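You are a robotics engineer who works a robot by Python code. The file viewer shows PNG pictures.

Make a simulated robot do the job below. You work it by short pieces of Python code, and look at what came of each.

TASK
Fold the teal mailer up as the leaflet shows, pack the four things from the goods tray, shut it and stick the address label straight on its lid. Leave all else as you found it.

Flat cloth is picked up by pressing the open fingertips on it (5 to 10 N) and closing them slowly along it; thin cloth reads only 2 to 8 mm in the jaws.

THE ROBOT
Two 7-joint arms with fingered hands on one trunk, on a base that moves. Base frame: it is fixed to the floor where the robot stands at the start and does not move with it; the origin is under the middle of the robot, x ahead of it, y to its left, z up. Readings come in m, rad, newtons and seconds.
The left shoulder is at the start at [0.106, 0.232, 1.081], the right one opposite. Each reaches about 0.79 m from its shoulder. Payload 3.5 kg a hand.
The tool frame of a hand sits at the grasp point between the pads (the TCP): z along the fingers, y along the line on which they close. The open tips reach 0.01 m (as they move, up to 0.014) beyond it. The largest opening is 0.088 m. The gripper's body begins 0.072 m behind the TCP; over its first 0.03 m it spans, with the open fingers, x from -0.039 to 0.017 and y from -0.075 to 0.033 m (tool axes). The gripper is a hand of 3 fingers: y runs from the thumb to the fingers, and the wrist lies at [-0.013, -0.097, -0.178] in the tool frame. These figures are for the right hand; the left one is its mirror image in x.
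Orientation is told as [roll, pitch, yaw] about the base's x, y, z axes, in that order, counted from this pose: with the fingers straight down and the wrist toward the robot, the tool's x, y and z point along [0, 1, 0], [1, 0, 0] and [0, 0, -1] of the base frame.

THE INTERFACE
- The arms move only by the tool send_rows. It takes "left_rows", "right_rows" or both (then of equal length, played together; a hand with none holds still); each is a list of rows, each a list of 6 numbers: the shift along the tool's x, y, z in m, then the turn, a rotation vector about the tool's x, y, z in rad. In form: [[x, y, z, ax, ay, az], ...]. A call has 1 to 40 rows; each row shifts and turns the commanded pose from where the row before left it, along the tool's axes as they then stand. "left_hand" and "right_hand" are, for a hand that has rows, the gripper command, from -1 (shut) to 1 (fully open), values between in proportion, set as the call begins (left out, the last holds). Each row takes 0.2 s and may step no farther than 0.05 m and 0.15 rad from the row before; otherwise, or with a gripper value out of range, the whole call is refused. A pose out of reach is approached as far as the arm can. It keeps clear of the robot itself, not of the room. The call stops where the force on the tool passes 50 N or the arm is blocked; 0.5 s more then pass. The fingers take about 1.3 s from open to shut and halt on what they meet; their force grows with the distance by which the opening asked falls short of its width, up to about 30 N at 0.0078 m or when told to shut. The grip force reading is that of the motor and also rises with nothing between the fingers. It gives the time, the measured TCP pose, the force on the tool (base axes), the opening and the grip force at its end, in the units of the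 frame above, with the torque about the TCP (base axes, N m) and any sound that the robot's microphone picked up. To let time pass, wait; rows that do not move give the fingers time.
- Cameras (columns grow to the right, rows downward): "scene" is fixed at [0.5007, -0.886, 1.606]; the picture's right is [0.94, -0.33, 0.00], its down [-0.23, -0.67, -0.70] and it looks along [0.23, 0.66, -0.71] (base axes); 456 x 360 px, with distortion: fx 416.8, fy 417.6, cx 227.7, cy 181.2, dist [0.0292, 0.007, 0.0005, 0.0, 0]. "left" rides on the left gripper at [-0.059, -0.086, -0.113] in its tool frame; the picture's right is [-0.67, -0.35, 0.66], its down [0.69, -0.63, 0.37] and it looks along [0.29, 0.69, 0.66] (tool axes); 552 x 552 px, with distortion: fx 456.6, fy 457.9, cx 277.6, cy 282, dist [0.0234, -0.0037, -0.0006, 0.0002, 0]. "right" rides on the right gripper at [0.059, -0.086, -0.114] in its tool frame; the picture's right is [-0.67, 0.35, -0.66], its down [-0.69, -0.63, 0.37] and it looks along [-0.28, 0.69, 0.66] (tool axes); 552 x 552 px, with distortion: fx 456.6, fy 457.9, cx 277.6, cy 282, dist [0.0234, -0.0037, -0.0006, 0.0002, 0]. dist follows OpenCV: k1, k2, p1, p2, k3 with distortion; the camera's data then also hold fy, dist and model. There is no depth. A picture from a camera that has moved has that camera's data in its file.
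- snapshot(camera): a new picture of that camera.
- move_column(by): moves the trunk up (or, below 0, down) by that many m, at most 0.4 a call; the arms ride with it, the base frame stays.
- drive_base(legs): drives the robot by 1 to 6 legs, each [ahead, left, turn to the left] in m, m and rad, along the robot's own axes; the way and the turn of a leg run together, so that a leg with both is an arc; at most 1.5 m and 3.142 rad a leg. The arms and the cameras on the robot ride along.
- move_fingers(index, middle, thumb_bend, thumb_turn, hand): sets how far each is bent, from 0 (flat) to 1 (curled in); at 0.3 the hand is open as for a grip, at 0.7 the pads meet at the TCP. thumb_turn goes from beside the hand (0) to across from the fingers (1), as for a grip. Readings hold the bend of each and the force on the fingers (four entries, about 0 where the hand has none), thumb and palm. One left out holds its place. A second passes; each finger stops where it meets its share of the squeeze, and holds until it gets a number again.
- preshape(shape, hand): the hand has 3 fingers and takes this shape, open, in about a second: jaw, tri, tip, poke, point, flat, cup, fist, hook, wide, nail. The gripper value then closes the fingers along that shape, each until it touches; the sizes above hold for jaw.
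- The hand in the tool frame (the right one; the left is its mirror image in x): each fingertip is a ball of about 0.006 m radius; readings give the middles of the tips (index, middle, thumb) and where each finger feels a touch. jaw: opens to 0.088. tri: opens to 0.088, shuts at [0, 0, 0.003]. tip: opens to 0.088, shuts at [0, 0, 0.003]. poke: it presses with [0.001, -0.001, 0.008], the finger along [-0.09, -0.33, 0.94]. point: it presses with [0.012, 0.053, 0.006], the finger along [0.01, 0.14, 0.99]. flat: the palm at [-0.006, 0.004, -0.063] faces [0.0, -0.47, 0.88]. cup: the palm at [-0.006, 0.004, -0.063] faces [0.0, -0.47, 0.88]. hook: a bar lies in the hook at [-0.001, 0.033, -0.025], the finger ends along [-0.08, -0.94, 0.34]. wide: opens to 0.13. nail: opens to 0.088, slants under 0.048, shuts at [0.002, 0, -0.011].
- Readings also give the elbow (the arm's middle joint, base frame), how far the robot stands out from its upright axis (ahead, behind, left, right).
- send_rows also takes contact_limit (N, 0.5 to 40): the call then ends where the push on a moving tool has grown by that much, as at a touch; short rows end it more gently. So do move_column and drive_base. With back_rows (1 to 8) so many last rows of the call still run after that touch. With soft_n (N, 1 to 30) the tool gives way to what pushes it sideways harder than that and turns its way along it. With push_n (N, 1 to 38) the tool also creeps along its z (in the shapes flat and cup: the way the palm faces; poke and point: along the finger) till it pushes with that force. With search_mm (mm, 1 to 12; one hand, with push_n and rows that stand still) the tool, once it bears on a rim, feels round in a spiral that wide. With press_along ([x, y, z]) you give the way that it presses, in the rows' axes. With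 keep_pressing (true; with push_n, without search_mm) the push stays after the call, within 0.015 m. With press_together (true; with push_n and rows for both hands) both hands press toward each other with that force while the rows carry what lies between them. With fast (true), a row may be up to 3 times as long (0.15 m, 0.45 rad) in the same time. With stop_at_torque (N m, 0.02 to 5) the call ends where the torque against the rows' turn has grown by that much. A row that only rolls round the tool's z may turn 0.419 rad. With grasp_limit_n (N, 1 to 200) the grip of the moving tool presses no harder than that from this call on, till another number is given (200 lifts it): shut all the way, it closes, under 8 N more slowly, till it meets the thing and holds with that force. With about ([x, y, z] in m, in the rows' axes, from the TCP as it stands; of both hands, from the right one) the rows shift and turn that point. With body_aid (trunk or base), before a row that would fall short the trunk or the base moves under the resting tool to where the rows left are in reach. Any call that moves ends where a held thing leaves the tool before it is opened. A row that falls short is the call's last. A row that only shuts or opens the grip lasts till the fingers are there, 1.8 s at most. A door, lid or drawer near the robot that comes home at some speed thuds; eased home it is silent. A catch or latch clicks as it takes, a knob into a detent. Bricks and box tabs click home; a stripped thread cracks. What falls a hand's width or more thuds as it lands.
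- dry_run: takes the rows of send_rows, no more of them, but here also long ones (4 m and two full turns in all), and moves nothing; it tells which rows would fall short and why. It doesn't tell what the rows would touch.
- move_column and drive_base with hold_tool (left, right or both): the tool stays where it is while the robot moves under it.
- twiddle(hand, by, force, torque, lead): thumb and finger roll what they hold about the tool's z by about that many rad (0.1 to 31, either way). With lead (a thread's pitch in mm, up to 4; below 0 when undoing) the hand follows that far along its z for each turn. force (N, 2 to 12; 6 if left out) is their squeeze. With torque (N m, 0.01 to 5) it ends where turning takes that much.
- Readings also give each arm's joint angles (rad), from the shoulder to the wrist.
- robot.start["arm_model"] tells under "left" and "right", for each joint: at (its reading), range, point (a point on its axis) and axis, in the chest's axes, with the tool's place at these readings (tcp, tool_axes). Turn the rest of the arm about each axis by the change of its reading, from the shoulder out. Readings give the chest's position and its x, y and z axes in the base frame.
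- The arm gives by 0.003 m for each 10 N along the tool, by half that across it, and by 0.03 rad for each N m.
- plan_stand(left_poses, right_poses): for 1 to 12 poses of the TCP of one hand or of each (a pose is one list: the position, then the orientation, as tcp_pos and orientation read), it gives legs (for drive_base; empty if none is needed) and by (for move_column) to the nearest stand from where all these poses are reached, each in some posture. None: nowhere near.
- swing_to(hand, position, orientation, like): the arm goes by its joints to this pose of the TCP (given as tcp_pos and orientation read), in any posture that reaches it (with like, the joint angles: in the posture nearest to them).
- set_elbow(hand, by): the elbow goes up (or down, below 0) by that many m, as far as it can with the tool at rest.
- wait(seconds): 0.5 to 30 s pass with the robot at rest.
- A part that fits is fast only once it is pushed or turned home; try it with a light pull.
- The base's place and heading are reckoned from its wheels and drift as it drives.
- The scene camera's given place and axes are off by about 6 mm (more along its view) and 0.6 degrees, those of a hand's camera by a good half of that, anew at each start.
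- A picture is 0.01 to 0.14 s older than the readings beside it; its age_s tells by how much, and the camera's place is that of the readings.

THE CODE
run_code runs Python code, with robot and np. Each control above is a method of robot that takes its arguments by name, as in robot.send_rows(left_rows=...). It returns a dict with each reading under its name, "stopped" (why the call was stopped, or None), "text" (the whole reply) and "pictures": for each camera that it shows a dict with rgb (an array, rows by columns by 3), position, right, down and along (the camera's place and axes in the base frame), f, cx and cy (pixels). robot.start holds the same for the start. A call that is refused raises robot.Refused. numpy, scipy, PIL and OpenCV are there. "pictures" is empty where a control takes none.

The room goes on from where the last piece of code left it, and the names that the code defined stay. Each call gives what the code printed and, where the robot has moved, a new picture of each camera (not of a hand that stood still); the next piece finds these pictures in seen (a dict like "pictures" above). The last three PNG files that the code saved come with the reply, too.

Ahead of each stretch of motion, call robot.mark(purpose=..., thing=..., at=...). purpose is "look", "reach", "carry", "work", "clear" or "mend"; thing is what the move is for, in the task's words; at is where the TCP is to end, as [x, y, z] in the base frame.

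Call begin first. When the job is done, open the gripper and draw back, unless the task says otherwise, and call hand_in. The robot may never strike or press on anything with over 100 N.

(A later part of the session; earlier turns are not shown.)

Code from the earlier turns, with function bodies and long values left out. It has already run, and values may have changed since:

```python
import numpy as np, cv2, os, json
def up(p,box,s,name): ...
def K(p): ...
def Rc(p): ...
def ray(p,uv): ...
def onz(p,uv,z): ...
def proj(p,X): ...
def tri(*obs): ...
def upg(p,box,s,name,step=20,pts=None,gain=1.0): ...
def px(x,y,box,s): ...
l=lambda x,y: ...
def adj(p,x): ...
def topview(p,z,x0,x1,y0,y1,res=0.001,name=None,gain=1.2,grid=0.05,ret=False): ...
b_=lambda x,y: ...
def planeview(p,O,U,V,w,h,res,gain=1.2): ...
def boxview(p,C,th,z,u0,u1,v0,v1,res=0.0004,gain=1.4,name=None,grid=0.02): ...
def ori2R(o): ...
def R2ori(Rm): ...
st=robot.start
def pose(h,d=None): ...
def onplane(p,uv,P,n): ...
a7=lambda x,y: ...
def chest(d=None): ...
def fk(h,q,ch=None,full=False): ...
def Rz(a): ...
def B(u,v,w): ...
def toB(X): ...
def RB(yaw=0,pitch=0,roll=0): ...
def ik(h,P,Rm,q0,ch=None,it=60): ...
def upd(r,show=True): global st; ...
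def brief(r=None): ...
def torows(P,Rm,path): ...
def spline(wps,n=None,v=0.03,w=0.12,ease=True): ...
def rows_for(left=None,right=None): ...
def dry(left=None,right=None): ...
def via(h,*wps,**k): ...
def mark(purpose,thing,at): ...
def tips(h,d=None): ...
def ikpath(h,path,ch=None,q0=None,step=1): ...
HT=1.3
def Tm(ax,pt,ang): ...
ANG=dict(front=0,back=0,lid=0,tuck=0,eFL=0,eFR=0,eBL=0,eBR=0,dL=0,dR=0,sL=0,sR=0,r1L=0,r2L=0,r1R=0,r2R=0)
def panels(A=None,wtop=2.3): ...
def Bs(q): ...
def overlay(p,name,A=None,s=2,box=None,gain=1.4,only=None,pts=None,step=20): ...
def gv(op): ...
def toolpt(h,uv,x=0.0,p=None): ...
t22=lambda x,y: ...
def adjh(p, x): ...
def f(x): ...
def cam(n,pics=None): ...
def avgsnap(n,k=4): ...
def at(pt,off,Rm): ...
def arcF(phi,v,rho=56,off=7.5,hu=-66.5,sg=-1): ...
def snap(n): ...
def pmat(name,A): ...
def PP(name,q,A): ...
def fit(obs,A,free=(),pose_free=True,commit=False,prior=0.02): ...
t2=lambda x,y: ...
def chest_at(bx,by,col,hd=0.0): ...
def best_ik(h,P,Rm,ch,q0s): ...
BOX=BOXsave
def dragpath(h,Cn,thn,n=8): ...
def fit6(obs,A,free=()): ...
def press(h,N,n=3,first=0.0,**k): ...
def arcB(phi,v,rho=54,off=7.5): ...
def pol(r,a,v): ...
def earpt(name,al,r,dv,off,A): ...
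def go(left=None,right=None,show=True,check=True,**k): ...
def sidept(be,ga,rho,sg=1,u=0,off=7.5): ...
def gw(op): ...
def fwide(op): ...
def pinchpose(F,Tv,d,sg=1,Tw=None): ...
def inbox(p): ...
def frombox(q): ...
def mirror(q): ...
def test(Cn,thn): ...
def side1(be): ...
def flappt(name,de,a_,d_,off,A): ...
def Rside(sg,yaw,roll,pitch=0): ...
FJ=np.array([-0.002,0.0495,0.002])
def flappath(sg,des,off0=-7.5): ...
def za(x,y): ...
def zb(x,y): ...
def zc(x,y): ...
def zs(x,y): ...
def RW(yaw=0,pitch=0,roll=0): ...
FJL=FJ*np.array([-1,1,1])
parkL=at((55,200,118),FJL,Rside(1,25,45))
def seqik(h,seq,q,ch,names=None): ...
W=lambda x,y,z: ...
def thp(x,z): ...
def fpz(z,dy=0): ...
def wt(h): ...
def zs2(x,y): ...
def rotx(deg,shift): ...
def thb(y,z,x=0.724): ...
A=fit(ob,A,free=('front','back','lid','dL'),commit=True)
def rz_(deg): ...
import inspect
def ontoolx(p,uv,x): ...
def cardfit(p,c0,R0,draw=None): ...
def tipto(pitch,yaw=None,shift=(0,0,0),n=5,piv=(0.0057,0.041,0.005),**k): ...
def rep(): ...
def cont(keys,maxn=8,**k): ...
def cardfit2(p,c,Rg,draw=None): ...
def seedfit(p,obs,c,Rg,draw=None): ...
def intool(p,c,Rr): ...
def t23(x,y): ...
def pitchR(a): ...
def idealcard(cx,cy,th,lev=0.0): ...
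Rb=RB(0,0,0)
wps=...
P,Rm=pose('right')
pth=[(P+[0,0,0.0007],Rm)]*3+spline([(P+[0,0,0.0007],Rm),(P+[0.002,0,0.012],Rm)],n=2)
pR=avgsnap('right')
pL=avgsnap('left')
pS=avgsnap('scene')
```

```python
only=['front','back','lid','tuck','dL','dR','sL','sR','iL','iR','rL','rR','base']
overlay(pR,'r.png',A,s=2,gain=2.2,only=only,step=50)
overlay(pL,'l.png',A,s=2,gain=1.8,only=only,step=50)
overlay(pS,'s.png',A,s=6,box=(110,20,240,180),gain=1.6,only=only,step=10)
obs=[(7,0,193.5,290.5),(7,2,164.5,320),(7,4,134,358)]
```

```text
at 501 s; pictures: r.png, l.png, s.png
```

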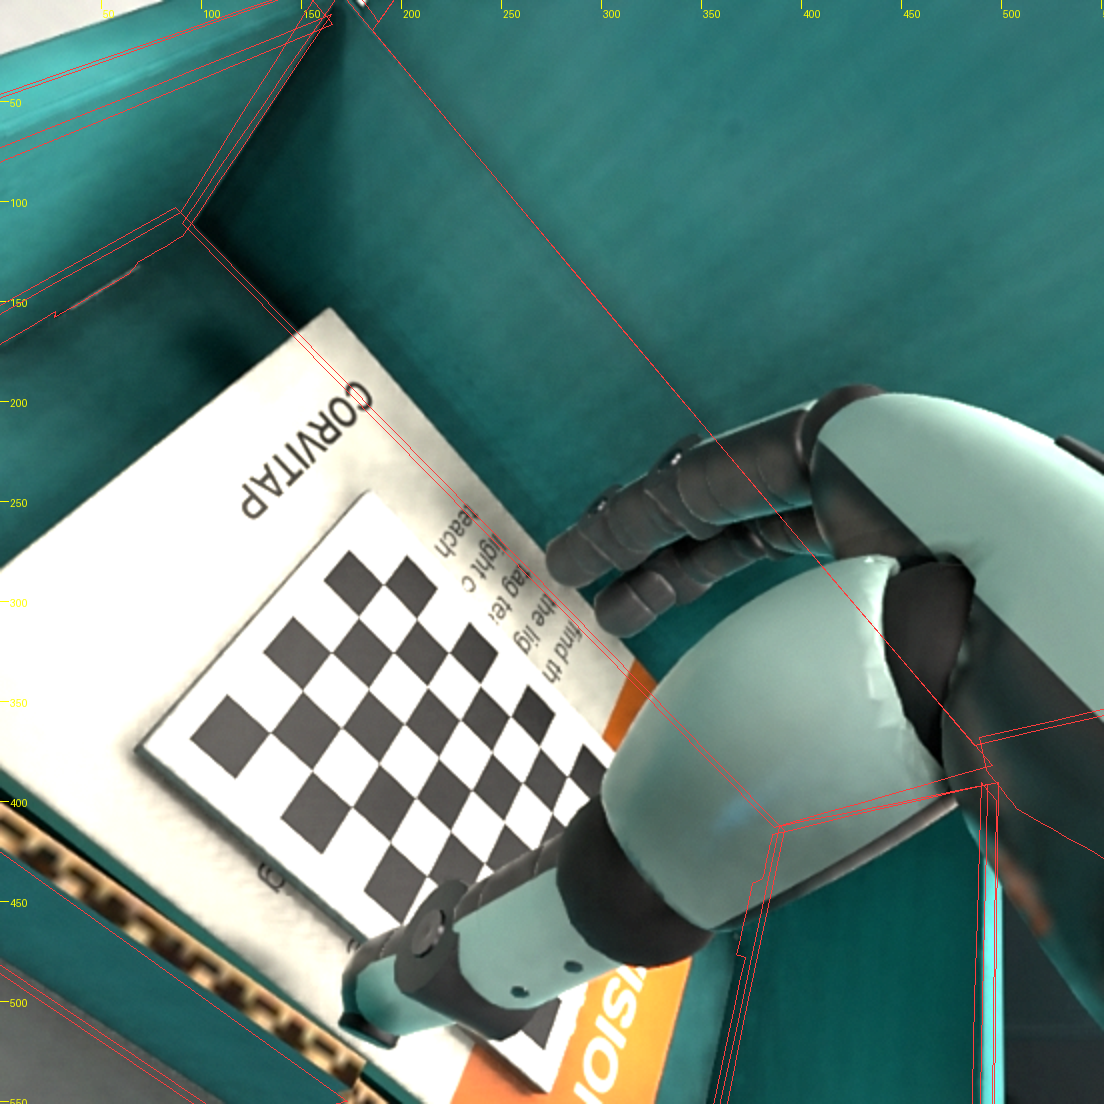

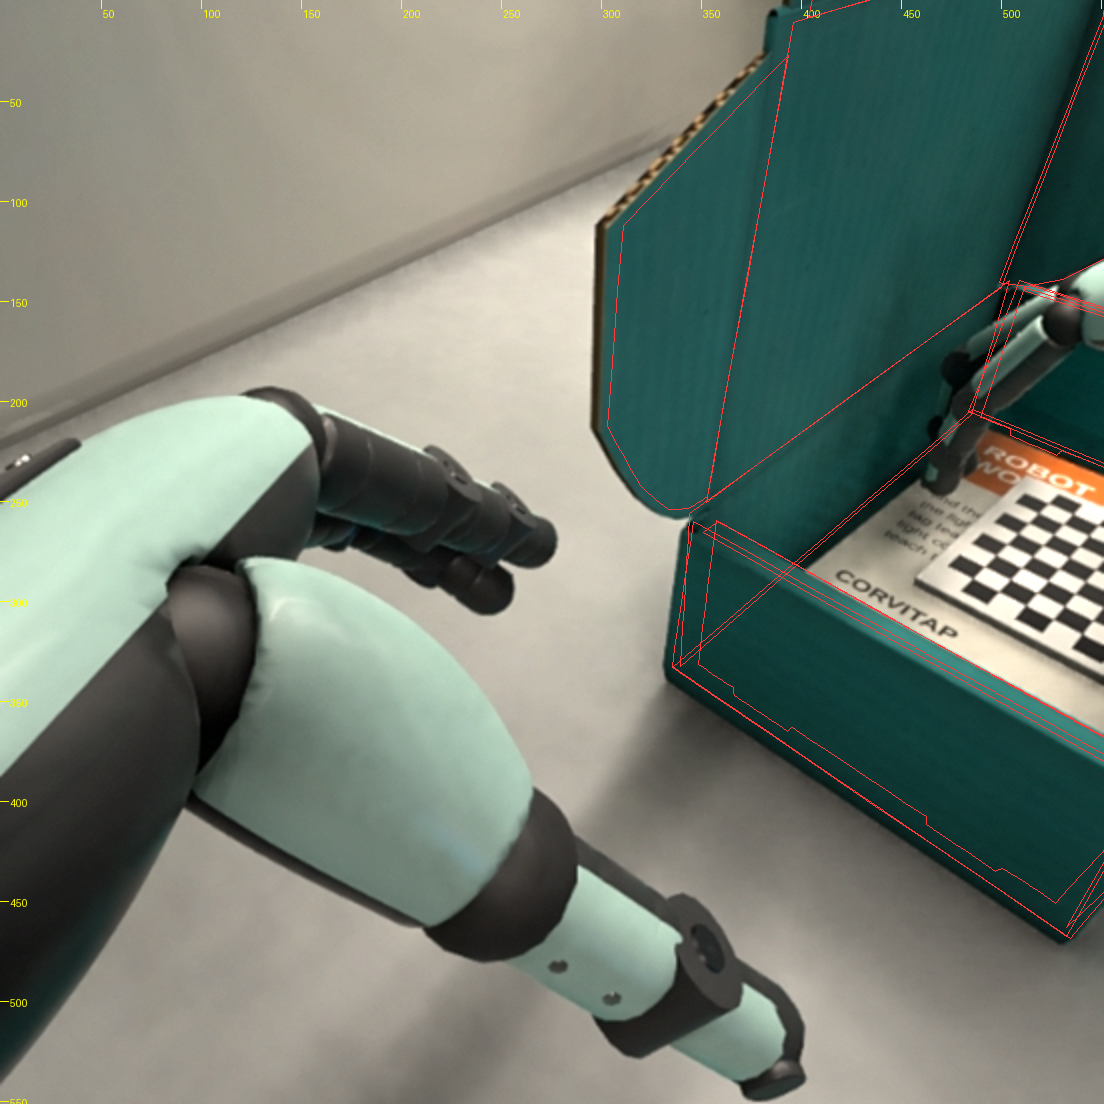

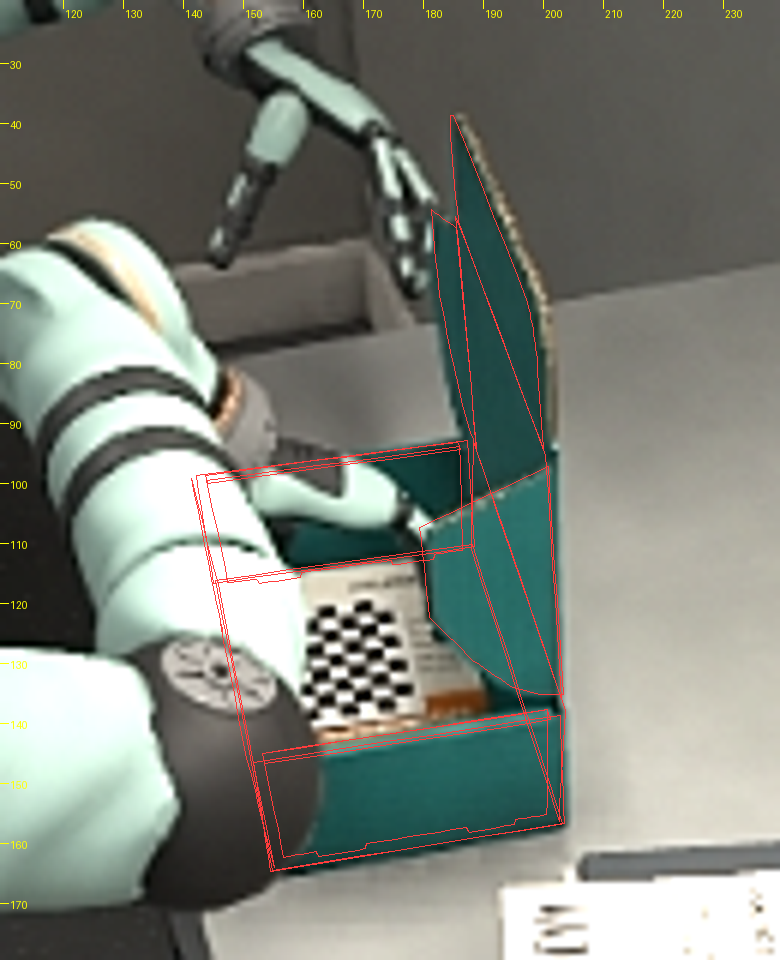

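```python
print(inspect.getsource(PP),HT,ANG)
h=lambda x,y:(x/2-0.5,y/2-0.5)
fe=((-131,109.5,2.3),(-131,10,2.3))
obs=[(pR,'front',fe,h(0,800)),(pR,'front',fe,h(180,942)),(pR,'front',fe,h(350,1055)),
 (pR,'iL',(184.,1,1) and (61.5,246,2.3),h(197,218)),
 (pL,'dL',(233,157,2.3),h(606,228)),(pL,'dL',(187,157,2.3),h(602,428)),(pL,'dL',(252,101.5,2.3),h(768,60)),
 (pL,'sL',(67.5,113.5,-0.7),h(666,676)),(pL,'sL',(-67.5,113.5,-0.7),h(1062,945)),(pL,'sL',(67.5,177,-0.7),h(682,533)),
 (pR,'lid',((131,101.5,2.3),(131,-101.5,2.3)),h(520,215)),
]
A2=fit(obs,A,free=('front','back','lid','dL'))
```

```text
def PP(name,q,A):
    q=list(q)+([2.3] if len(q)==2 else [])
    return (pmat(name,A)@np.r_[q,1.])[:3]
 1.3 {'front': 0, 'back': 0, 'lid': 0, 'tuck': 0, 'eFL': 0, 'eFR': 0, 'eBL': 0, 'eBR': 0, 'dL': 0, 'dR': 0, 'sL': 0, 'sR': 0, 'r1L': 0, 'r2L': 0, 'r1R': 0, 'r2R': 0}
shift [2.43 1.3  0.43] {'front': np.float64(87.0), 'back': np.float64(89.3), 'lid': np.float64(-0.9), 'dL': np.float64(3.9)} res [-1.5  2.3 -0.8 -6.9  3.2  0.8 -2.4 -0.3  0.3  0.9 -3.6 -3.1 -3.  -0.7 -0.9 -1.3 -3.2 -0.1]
at 501 s; pictures: none, as the robot has not moved
```

```python
obs_b=[(pR,'front',fe,h(0,800)),(pR,'front',fe,h(180,942)),(pR,'front',fe,h(350,1055)),
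 (pR,'iL',(61.5,246,2.3),h(197,218)),
 (pL,'dL',(233,157,2.3),h(606,228)),(pL,'dL',(187,157,2.3),h(602,428)),(pL,'dL',(252,101.5,2.3),h(768,60)),
 (pL,'sL',(67.5,113.5,-0.7),h(666,676)),(pL,'sL',(-67.5,113.5,-0.7),h(1062,945)),(pL,'sL',(67.5,177,-0.7),h(682,533)),
 (pR,'lid',((131,101.5,2.3),(131,-101.5,2.3)),h(520,215))]
A=fit(obs_b,dict(A,back=88.0),free=('front','lid','dL'),commit=True); print(BOX)
obs=[(7,0)+h(384,585),(7,2)+h(331,653),(7,4)+h(270,733),(5,0)+h(448,654),(5,2)+h(405,724),(5,4)+h(354,808)]
cK,RcK=seedfit(pR,obs,B(-10,0,28),Rz(BOX['th']+np.pi/2)); print(toB(cK))
fp=flappath(1,[4,30,60,90,110,131])
for p,Rr in flappath(1,[4],-16)+fp:
    print(np.round(toB(p+Rr@FJL)),'thumb',np.round(toB(p+Rr@[0,-0.05,0])),'body',np.round(toB(p+Rr@[0,-0.075,-0.087])),'cam',np.round(toB(p+Rr@[-0.059,-0.086,-0.113])),'wrist',np.round(toB(p+Rr@[0.013,-0.097,-0.178])))
print(tips('left'))
Rhold=RB(40,12,0); Phold=B(-8,-12,37)
for q in ([0.059,-0.086,-0.114],[-0.013,-0.097,-0.178],[-0.039,0.033,-0.1],[0.017,0.033,-0.1],[0.017,-0.075,-0.09],[0,-0.045,-0.05]): print(np.round(toB(Phold+Rhold@q)))
```

```text
shift [2.11 1.4  0.33] {'front': np.float64(87.2), 'lid': np.float64(0.9), 'dL': np.float64(4.5)} res [-1.4  2.3 -0.9 -7.1  3.4  1.2 -2.3 -0.7  0.   0.8 -3.6 -2.9 -3.  -0.6 -0.5 -1.1 -3.1  1.3]
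{'C': array([0.6764, 0.0623, 0.8402]), 'th': np.float64(-0.07907126372484685)}
n 29 rms 0.09 centre [0.6644 0.062  0.8695] zyx [84.5 -3.2  1. ]
corners BL BR FR FL [[0.6369, 0.1098, 0.8726], [0.7006, 0.1037, 0.8715], [0.692, 0.0143, 0.8665], [0.6283, 0.0203, 0.8676]]
[-11.9409  -1.1862  29.3342]
[ 83. 141. 112.] thumb [-15. 160. 115.] body [-26. 235. 165.] cam [-39. 224. 228.] wrist [-32. 319. 207.]
[ 75. 140. 113.] thumb [-23. 159. 115.] body [-34. 234. 165.] cam [-47. 224. 229.] wrist [-40. 319. 207.]
[ 57. 138. 113.] thumb [-42. 146. 116.] body [-62. 218. 166.] cam [-74. 207. 229.] wrist [-78. 302. 207.]
[ 41. 127. 113.] thumb [-59. 121. 116.] body [-89. 190. 166.] cam [-99. 177. 229.] wrist [-116.  270.  208.]
[ 32. 109. 114.] thumb [-66.  89. 116.] body [-105.  153.  166.] cam [-113.  139.  229.] wrist [-144.  229.  208.]
[ 31.  96. 114.] thumb [-64.  66. 116.] body [-109.  127.  166.] cam [-116.  112.  229.] wrist [-154.  199.  208.]
[ 36.  82. 113.] thumb [-58.  49. 116.] body [-105.  107.  166.] cam [-111.   92.  229.] wrist [-154.  177.  208.]
[[ 53.9985 190.6716 115.8089]
 [ 58.1916 199.0665 104.5349]
 [-33.6519 237.7826 113.0726]]
[-129.  -36.  131.]
[-101. -107.  191.]
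[ 26. -34. 142.]
[-10.   8. 142.]
[-89. -58. 109.]
[-50. -47.  77.]
at 501 s; pictures: none, as the robot has not moved
```

```python
Phold=B(-8,-10,41)
st0=flappath(1,[4],-16)[0]
pre=at((88,174,116),FJL,Rside(1,16,52))
pl=via('left',pre,st0,n=9)
pr=via('right',(B(-8,-5,48),RB(18,4,0)),(Phold,Rhold),n=9)
mark('reach','teal mailer',st0[0])
r=go(left=pl,right=pr,right_hand=gv(0.006),grasp_limit_n=200,show=False)
mark('work','teal mailer',Phold-[0,0,0.004])
r=press('right',10,n=4); print(tips('right'),tips('left'),st.get('right_touch'))
```

```text
t 505.2 stopped: None
  left B [ 33.4 146.1 117.5] ori [-54.9  -0.1 -15.2] F [ 0.54 -0.46  0.5 ] op 0.0878 ff [0.1, 0.1, 0.0, 0.0, 0.0, 0.0] elb [0.3875, 0.437, 1.004]
  right B [-10.  -11.5  40.1] ori [  0.2 -12.1  35.3] F [-1.72 -1.14  9.7 ] op 0.0071 ff [0.1, 0.0, 0.0, 0.1, 9.5, 0.0] elb [0.5482, -0.3219, 1.0648]
  >> right joints allow a turn about the tool's z of: [1.396, -0.698]
[[ -5.4825  -1.7534  39.8377]
 [  4.0205 -12.9666  39.2913]
 [-15.2422 -16.2716  36.1185]] [[ 80.5195 133.0794 120.9196]
 [ 82.0739 140.153  108.1639]
 [-16.553  154.6791 116.4571]] [None, None, [0.0029, -0.0113, 0.0091]]
at 505 s; pictures: scene, right, left
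```

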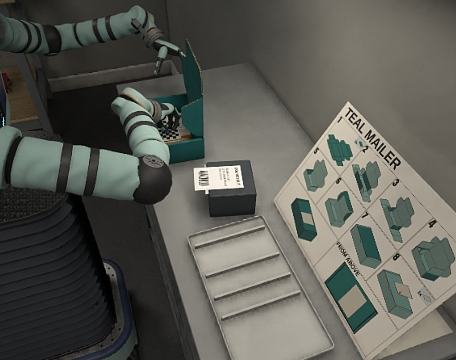

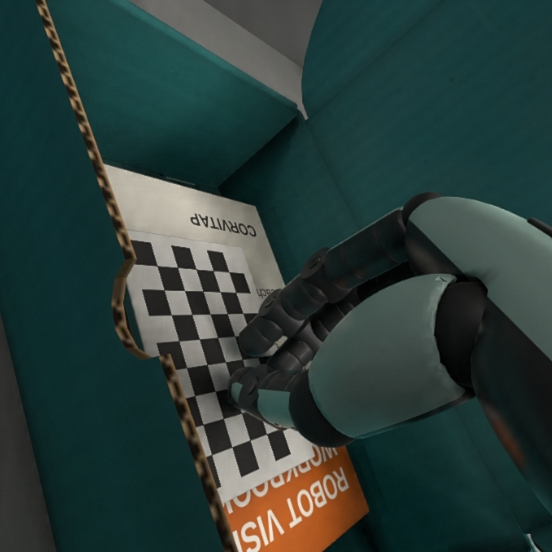

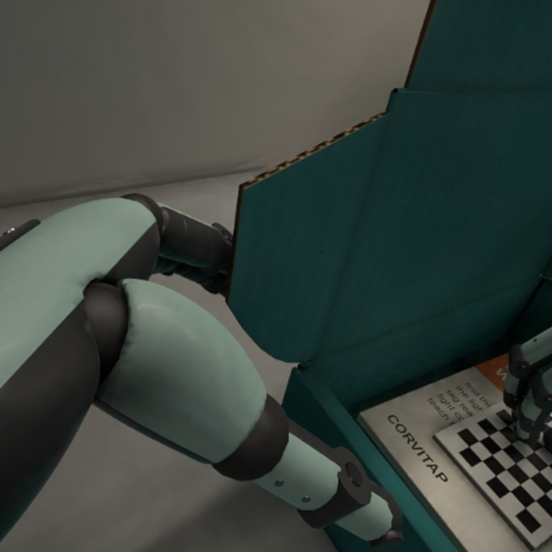

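```python
fp=flappath(1,[4,12,22,32,42,52,62,72,82,92,102,112,122,129,134])
mark('work','teal mailer',fp[-1][0])
r=go(left=fp,contact_limit=9); print(tips('left'),st.get('left_touch'),st['right_force'])
pL=avgsnap('left',2); pR=avgsnap('right',2)
overlay(pL,'l.png',dict(A,dL=134),s=1.8,gain=1.8,only=only,step=50)
overlay(pR,'r.png',dict(A,dL=134),s=1.8,gain=2.2,only=only,step=50)
```

```text
t 510.4 stopped: None
  left B [ -9.8  68.2 117.7] ori [-55.2  -0.1  15.3] F [-1.09  2.42  0.3 ] op 0.0849 ff [2.4, 0.1, 0.1, 0.1, 0.0, 0.0] elb [0.3263, 0.418, 0.9494]
  right B [ -9.9 -10.8  40. ] ori [  0.1 -12.2  35.3] F [-0.29 -0.12  9.4 ] op 0.007 ff [0.0, 0.0, 0.0, 0.0, 9.6, 0.0] elb [0.5498, -0.3232, 1.0635]
  >> left joints allow a turn about the tool's z of: [0.698, -0.873]
[[ 27.4886  75.46   119.8297]
 [ 36.3088  86.7365 108.707 ]
 [-57.2365  50.1308 116.6108]] [[-0.0082, 0.0421, 0.0095], None, None] [-0.3, -0.1, 9.4]
at 510 s; pictures: scene, left, l.png, r.png
```

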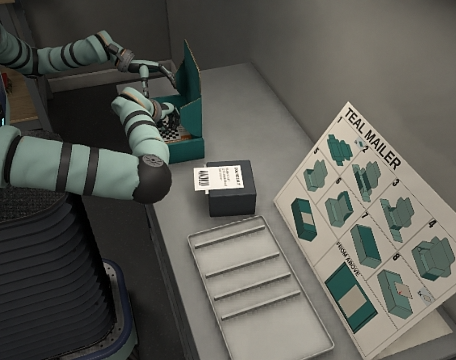

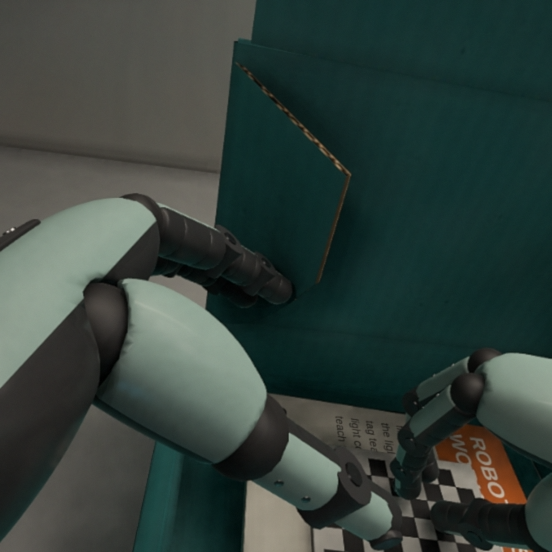

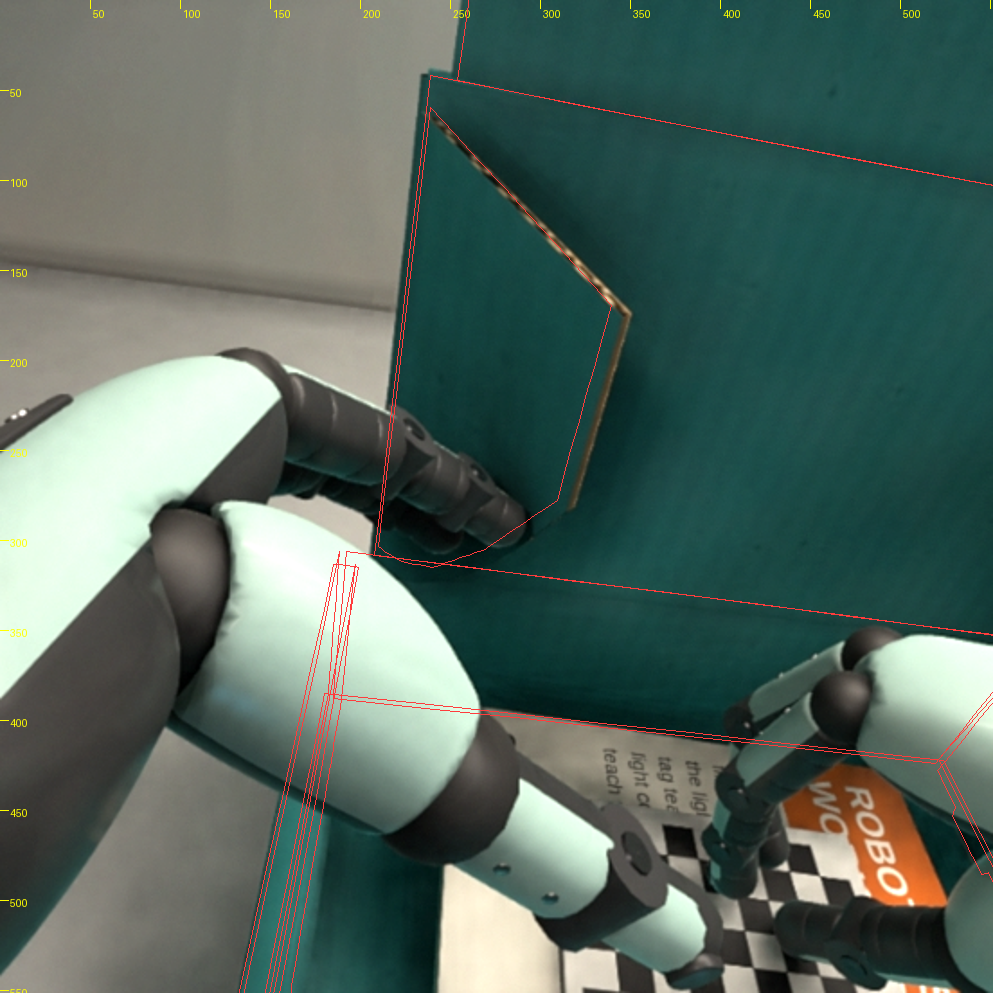

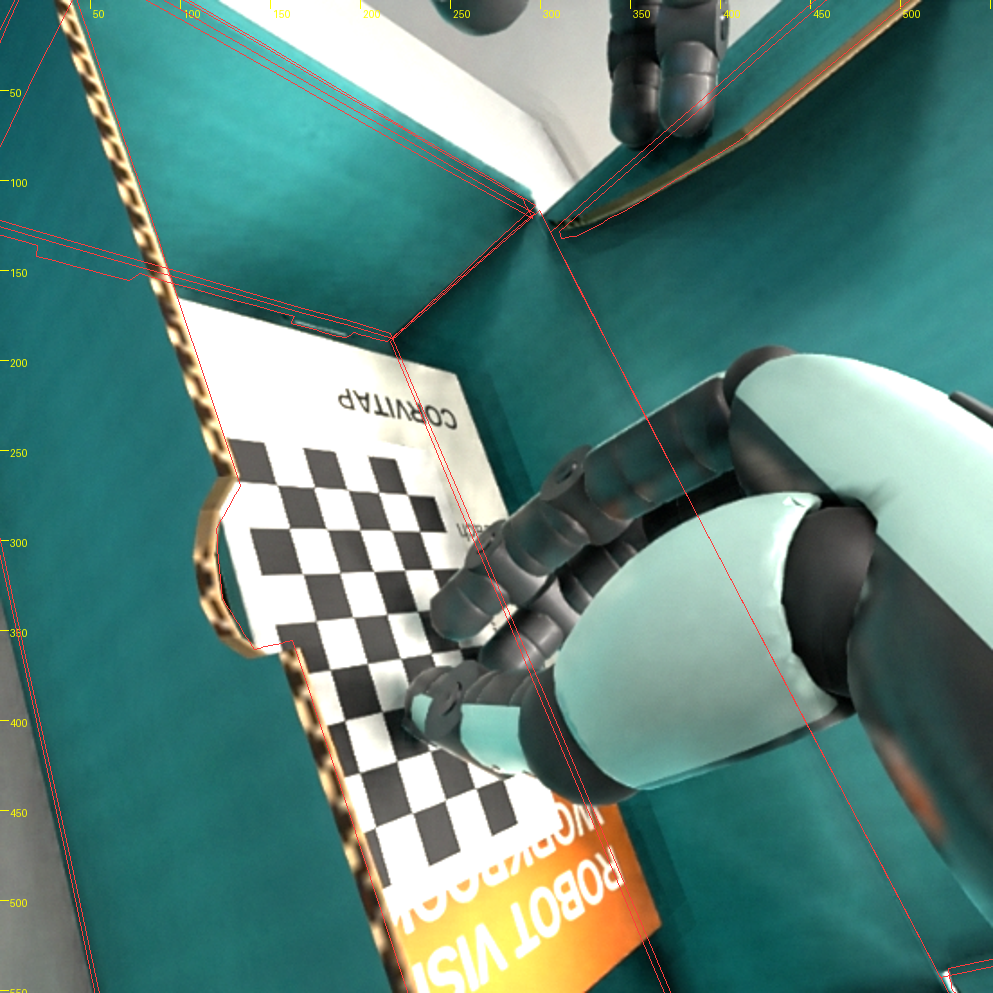

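```python
fp=flappath(1,[134,134,130,120,106,90,75,62])
mark('clear','teal mailer',fp[-1][0])
r=go(left=fp); print(tips('left'),st.get('left_touch'),st['right_force'])
pL=avgsnap('left',2); pR=avgsnap('right',2)
overlay(pL,'l.png',dict(A,dL=90),s=1.8,gain=1.8,only=only,step=50)
overlay(pR,'r.png',dict(A,dL=90),s=3,box=(200,0,500,200),gain=2.2,only=only,step=50)
```

```text
t 512.4 stopped: None
  left B [ -8.6 121.2 113.7] ori [-55.    0.1  -0.3] F [-0.19 -0.12  0.3 ] op 0.0873 ff [0.1, 0.0, 0.0, 0.1, 0.0, 0.1] elb [0.3286, 0.4682, 1.0162]
  right B [ -9.6 -11.1  40.5] ori [  0.2 -12.2  35.3] F [-0.02  0.3  10.4 ] op 0.0046 ff [0.0, 0.1, 0.0, 0.0, 10.0, 0.1] elb [0.5498, -0.3232, 1.0635]
  >> left joints allow a turn about the tool's z of: [1.745, -2.269]
[[ 37.9915 119.8572 116.2912]
 [ 40.7877 126.6998 104.5652]
 [-59.1365 116.6411 112.7594]] None [0.0, 0.3, 10.4]
at 512 s; pictures: scene, left, l.png, r.png
```

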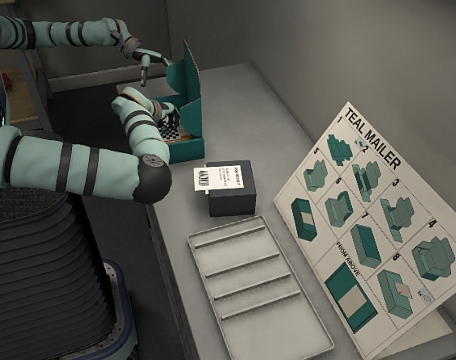

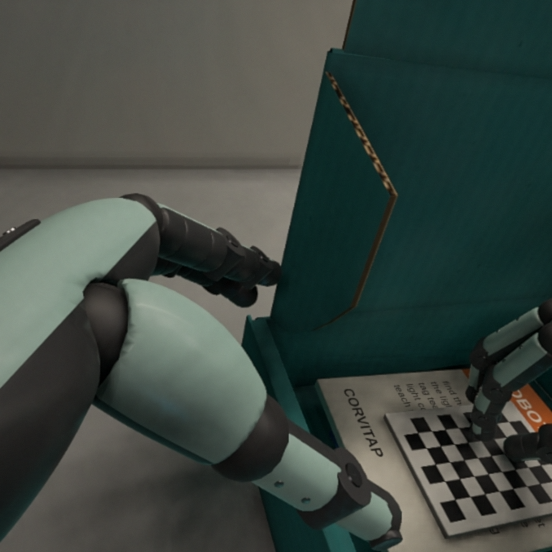

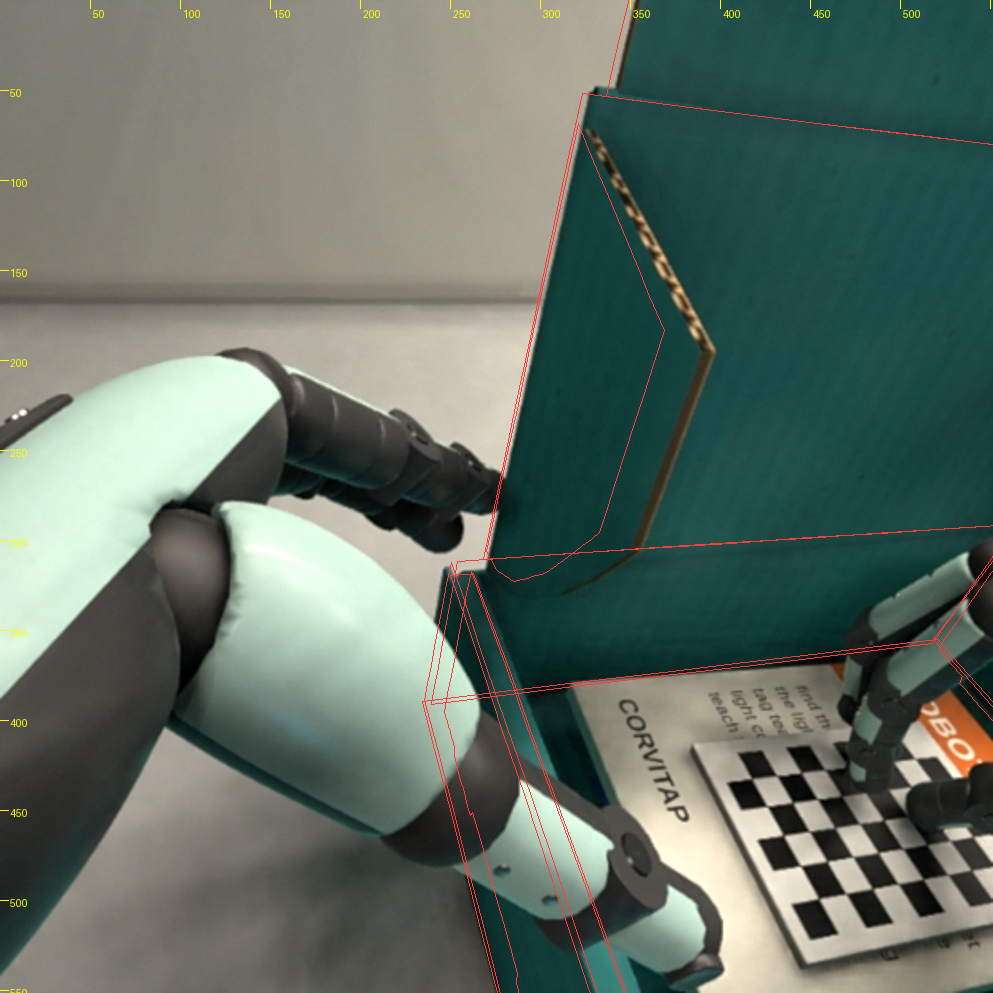

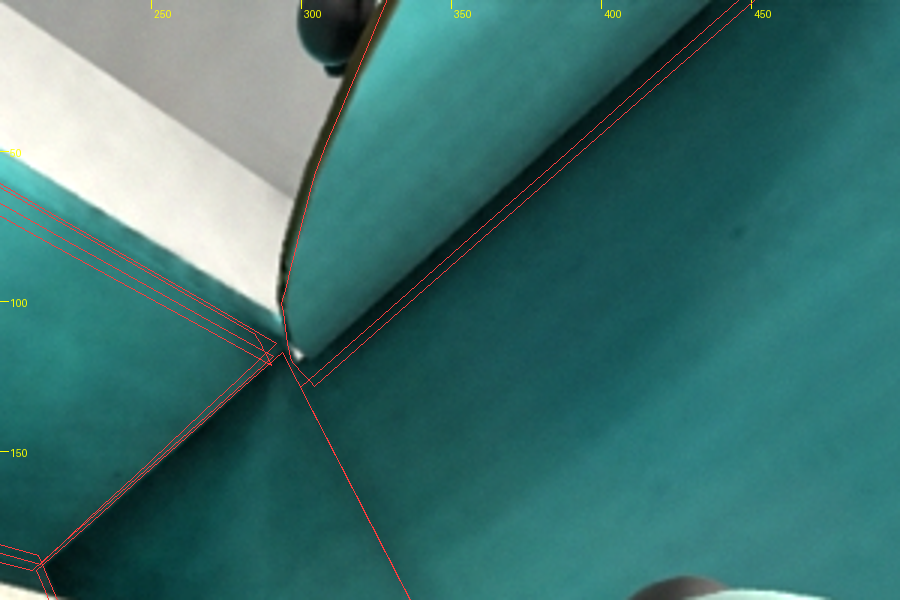

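```python
FM=np.array([0.0095,0.0489,0.0028])
HU,HW=68.8,65.8
def lidpt(psi,r,v,off):
    a=np.radians(psi); return (HU-r*np.cos(a)+off*np.sin(a),v,HW+r*np.sin(a)+off*np.cos(a))
RLp=Rside(1,2,55)
w1=at((70,131,135),FM,Rside(1,2,55)); w2=at((90,116,165),FM,RLp); w3=at((84,78,176),FM,RLp)
arc=[at(lidpt(ps,rr,74,7.5),FM,RLp) for ps,rr in ((87,112),(81,110.5),(75,109),(68,107))]
pth=via('left',w1,w2,w3,arc[0],v=0.02)+spline(arc,n=8)
for p,Rr in pth[::2]: print(np.round(toB(p+Rr@FM)),np.round(toB(p+Rr@[0,-0.05,0])))
mark('work','teal mailer',pth[-1][0])
r=go(left=pth); print(tips('left'),st.get('left_touch'),st['right_force'])
pL=avgsnap('left',2); pR=avgsnap('right',2); pS=avgsnap('scene',3)
A1=dict(A,dL=95,lid=180-68-A['back']); print(A1)
overlay(pL,'l.png',A1,s=1.8,gain=1.8,only=only,step=50)
overlay(pR,'r.png',A1,s=1.8,gain=2.4,only=only,step=50)
overlay(pS,'s.png',A1,s=6,box=(110,20,240,180),gain=1.6,only=only,step=10)
```

```text
[ 49. 131. 112.] [-50. 123. 122.]
[ 69. 131. 133.] [-30. 131. 142.]
[ 89. 119. 163.] [-10. 119. 172.]
[ 87.  85. 174.] [-12.  86. 183.]
[ 70.  74. 178.] [-29.  74. 187.]
[ 63.  74. 177.] [-36.  74. 186.]
[ 53.  74. 175.] [-46.  74. 184.]
[ 43.  74. 171.] [-56.  74. 180.]
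[ 36.  74. 168.] [-63.  74. 177.]
t 516.2 stopped: None
  left B [-11.1  72.3 177.6] ori [-54.9   0.1  -6.1] F [0.77 0.46 1.3 ] op 0.0894 ff [1.4, 0.2, 0.0, 0.0, 0.1, 0.1] elb [0.3709, 0.4745, 1.0524]
  right B [ -9.8 -10.9  39.8] ori [  0.1 -12.2  35.3] F [-0.16 -1.82  9.3 ] op 0.0071 ff [0.0, 0.0, 0.0, 0.0, 9.6, 0.0] elb [0.5506, -0.3216, 1.063]
  >> left joints allow a turn about the tool's z of: [1.745, -2.094]
[[ 38.1904  66.6459 180.6179]
 [ 38.6367  72.7522 168.4173]
 [-61.7845  72.8116 176.7092]] [[-0.0071, 0.0319, -0.0373], None, None] [-0.3, -1.8, 9.3]
{'front': np.float64(87.22294239478661), 'eBL': 90, 'back': 88.0, 'lid': 24.0, 'sL': 90, 'eFL': 90, 'dL': 95, 'r1L': 90, 'r2L': 90, 'eFR': 90, 'eBR': 90, 'sR': np.float64(89.15830249046424), 'r1R': 90, 'r2R': 90, 'dR': np.float64(88.4820572695708)}
at 516 s; pictures: scene, left, l.png, r.png, s.png
```

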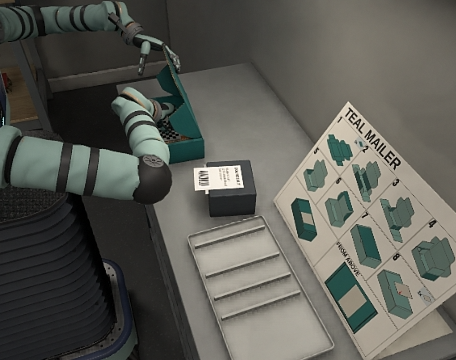

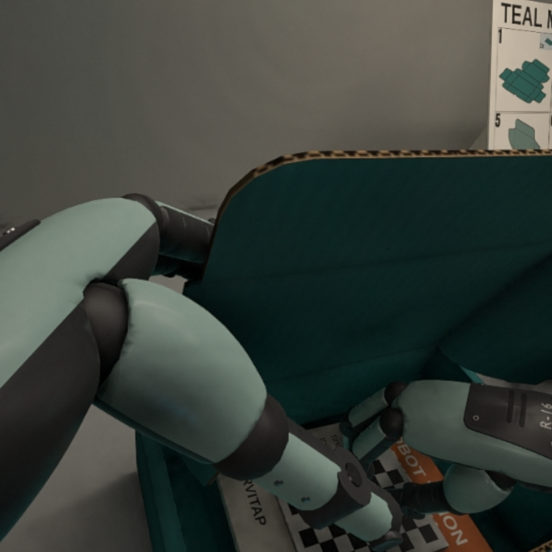

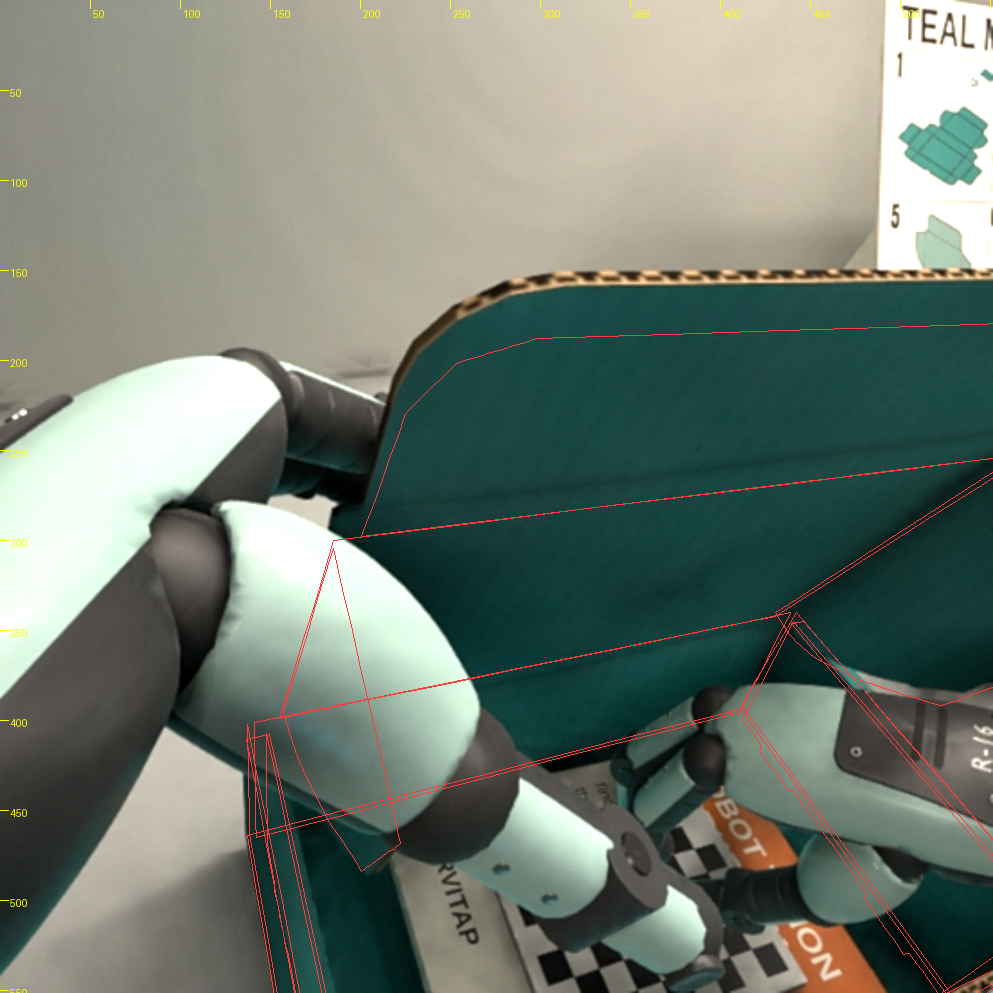

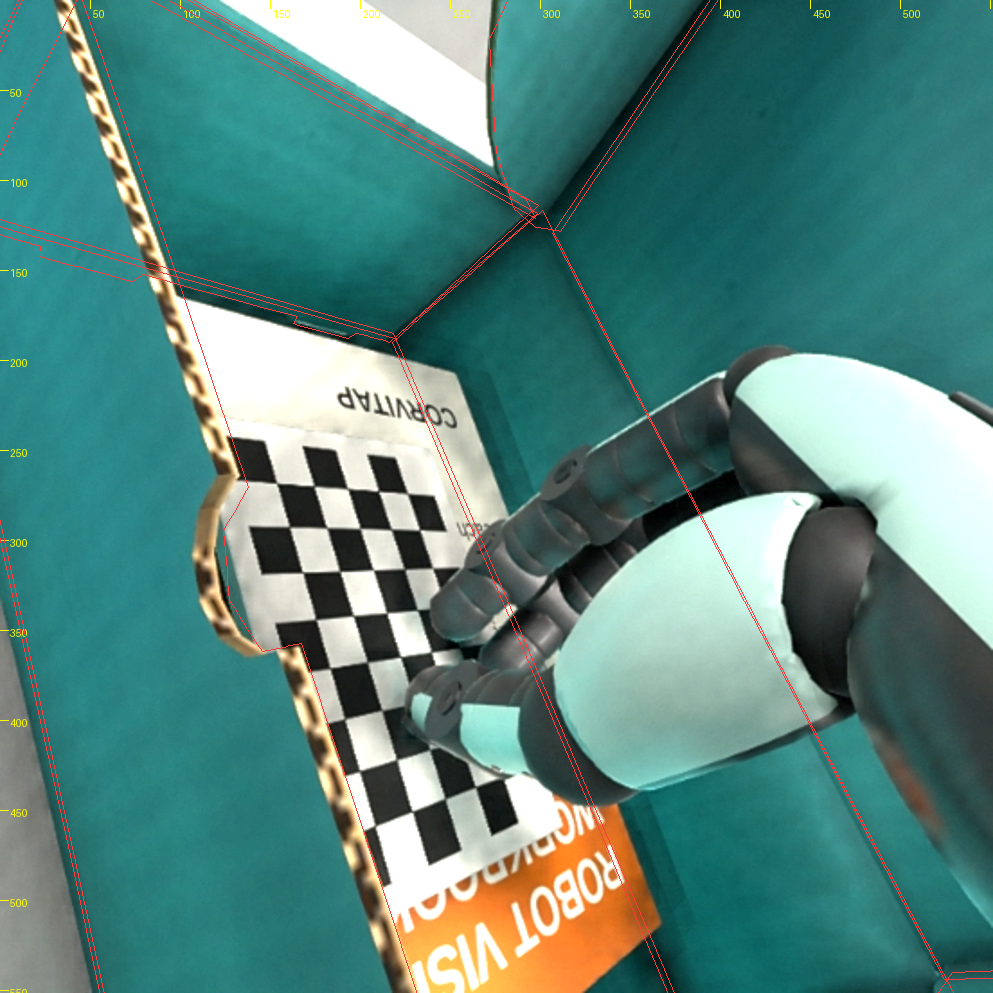

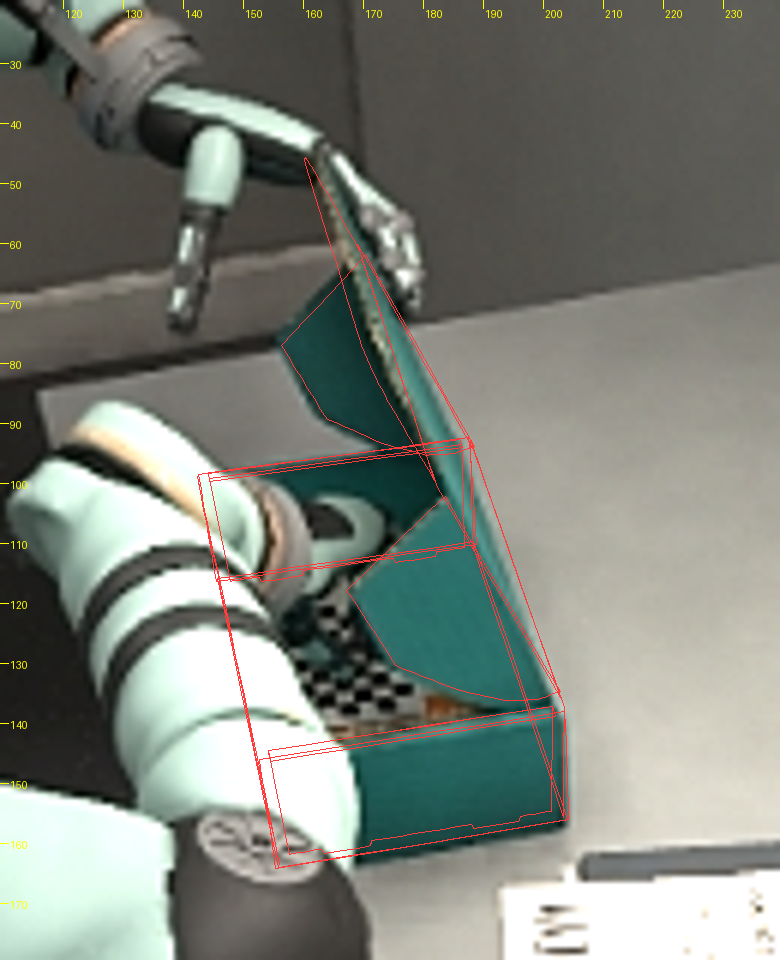

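```python
pL=avgsnap('left',8); pS=avgsnap('scene',8)
upg(pL,(400,280,552,420),6.5,'l.png',step=20,gain=3.5)
overlay(pL,'l2.png',dict(A1,lid=22.5),s=6.5,box=(400,280,552,420),gain=3.5,only=['dR','iR','rR','lid'],step=20)
upg(pS,(160,95,215,160),14,'s.png',step=10,gain=2.0)
```

```text
at 516 s; pictures: l.png, l2.png, s.png
```

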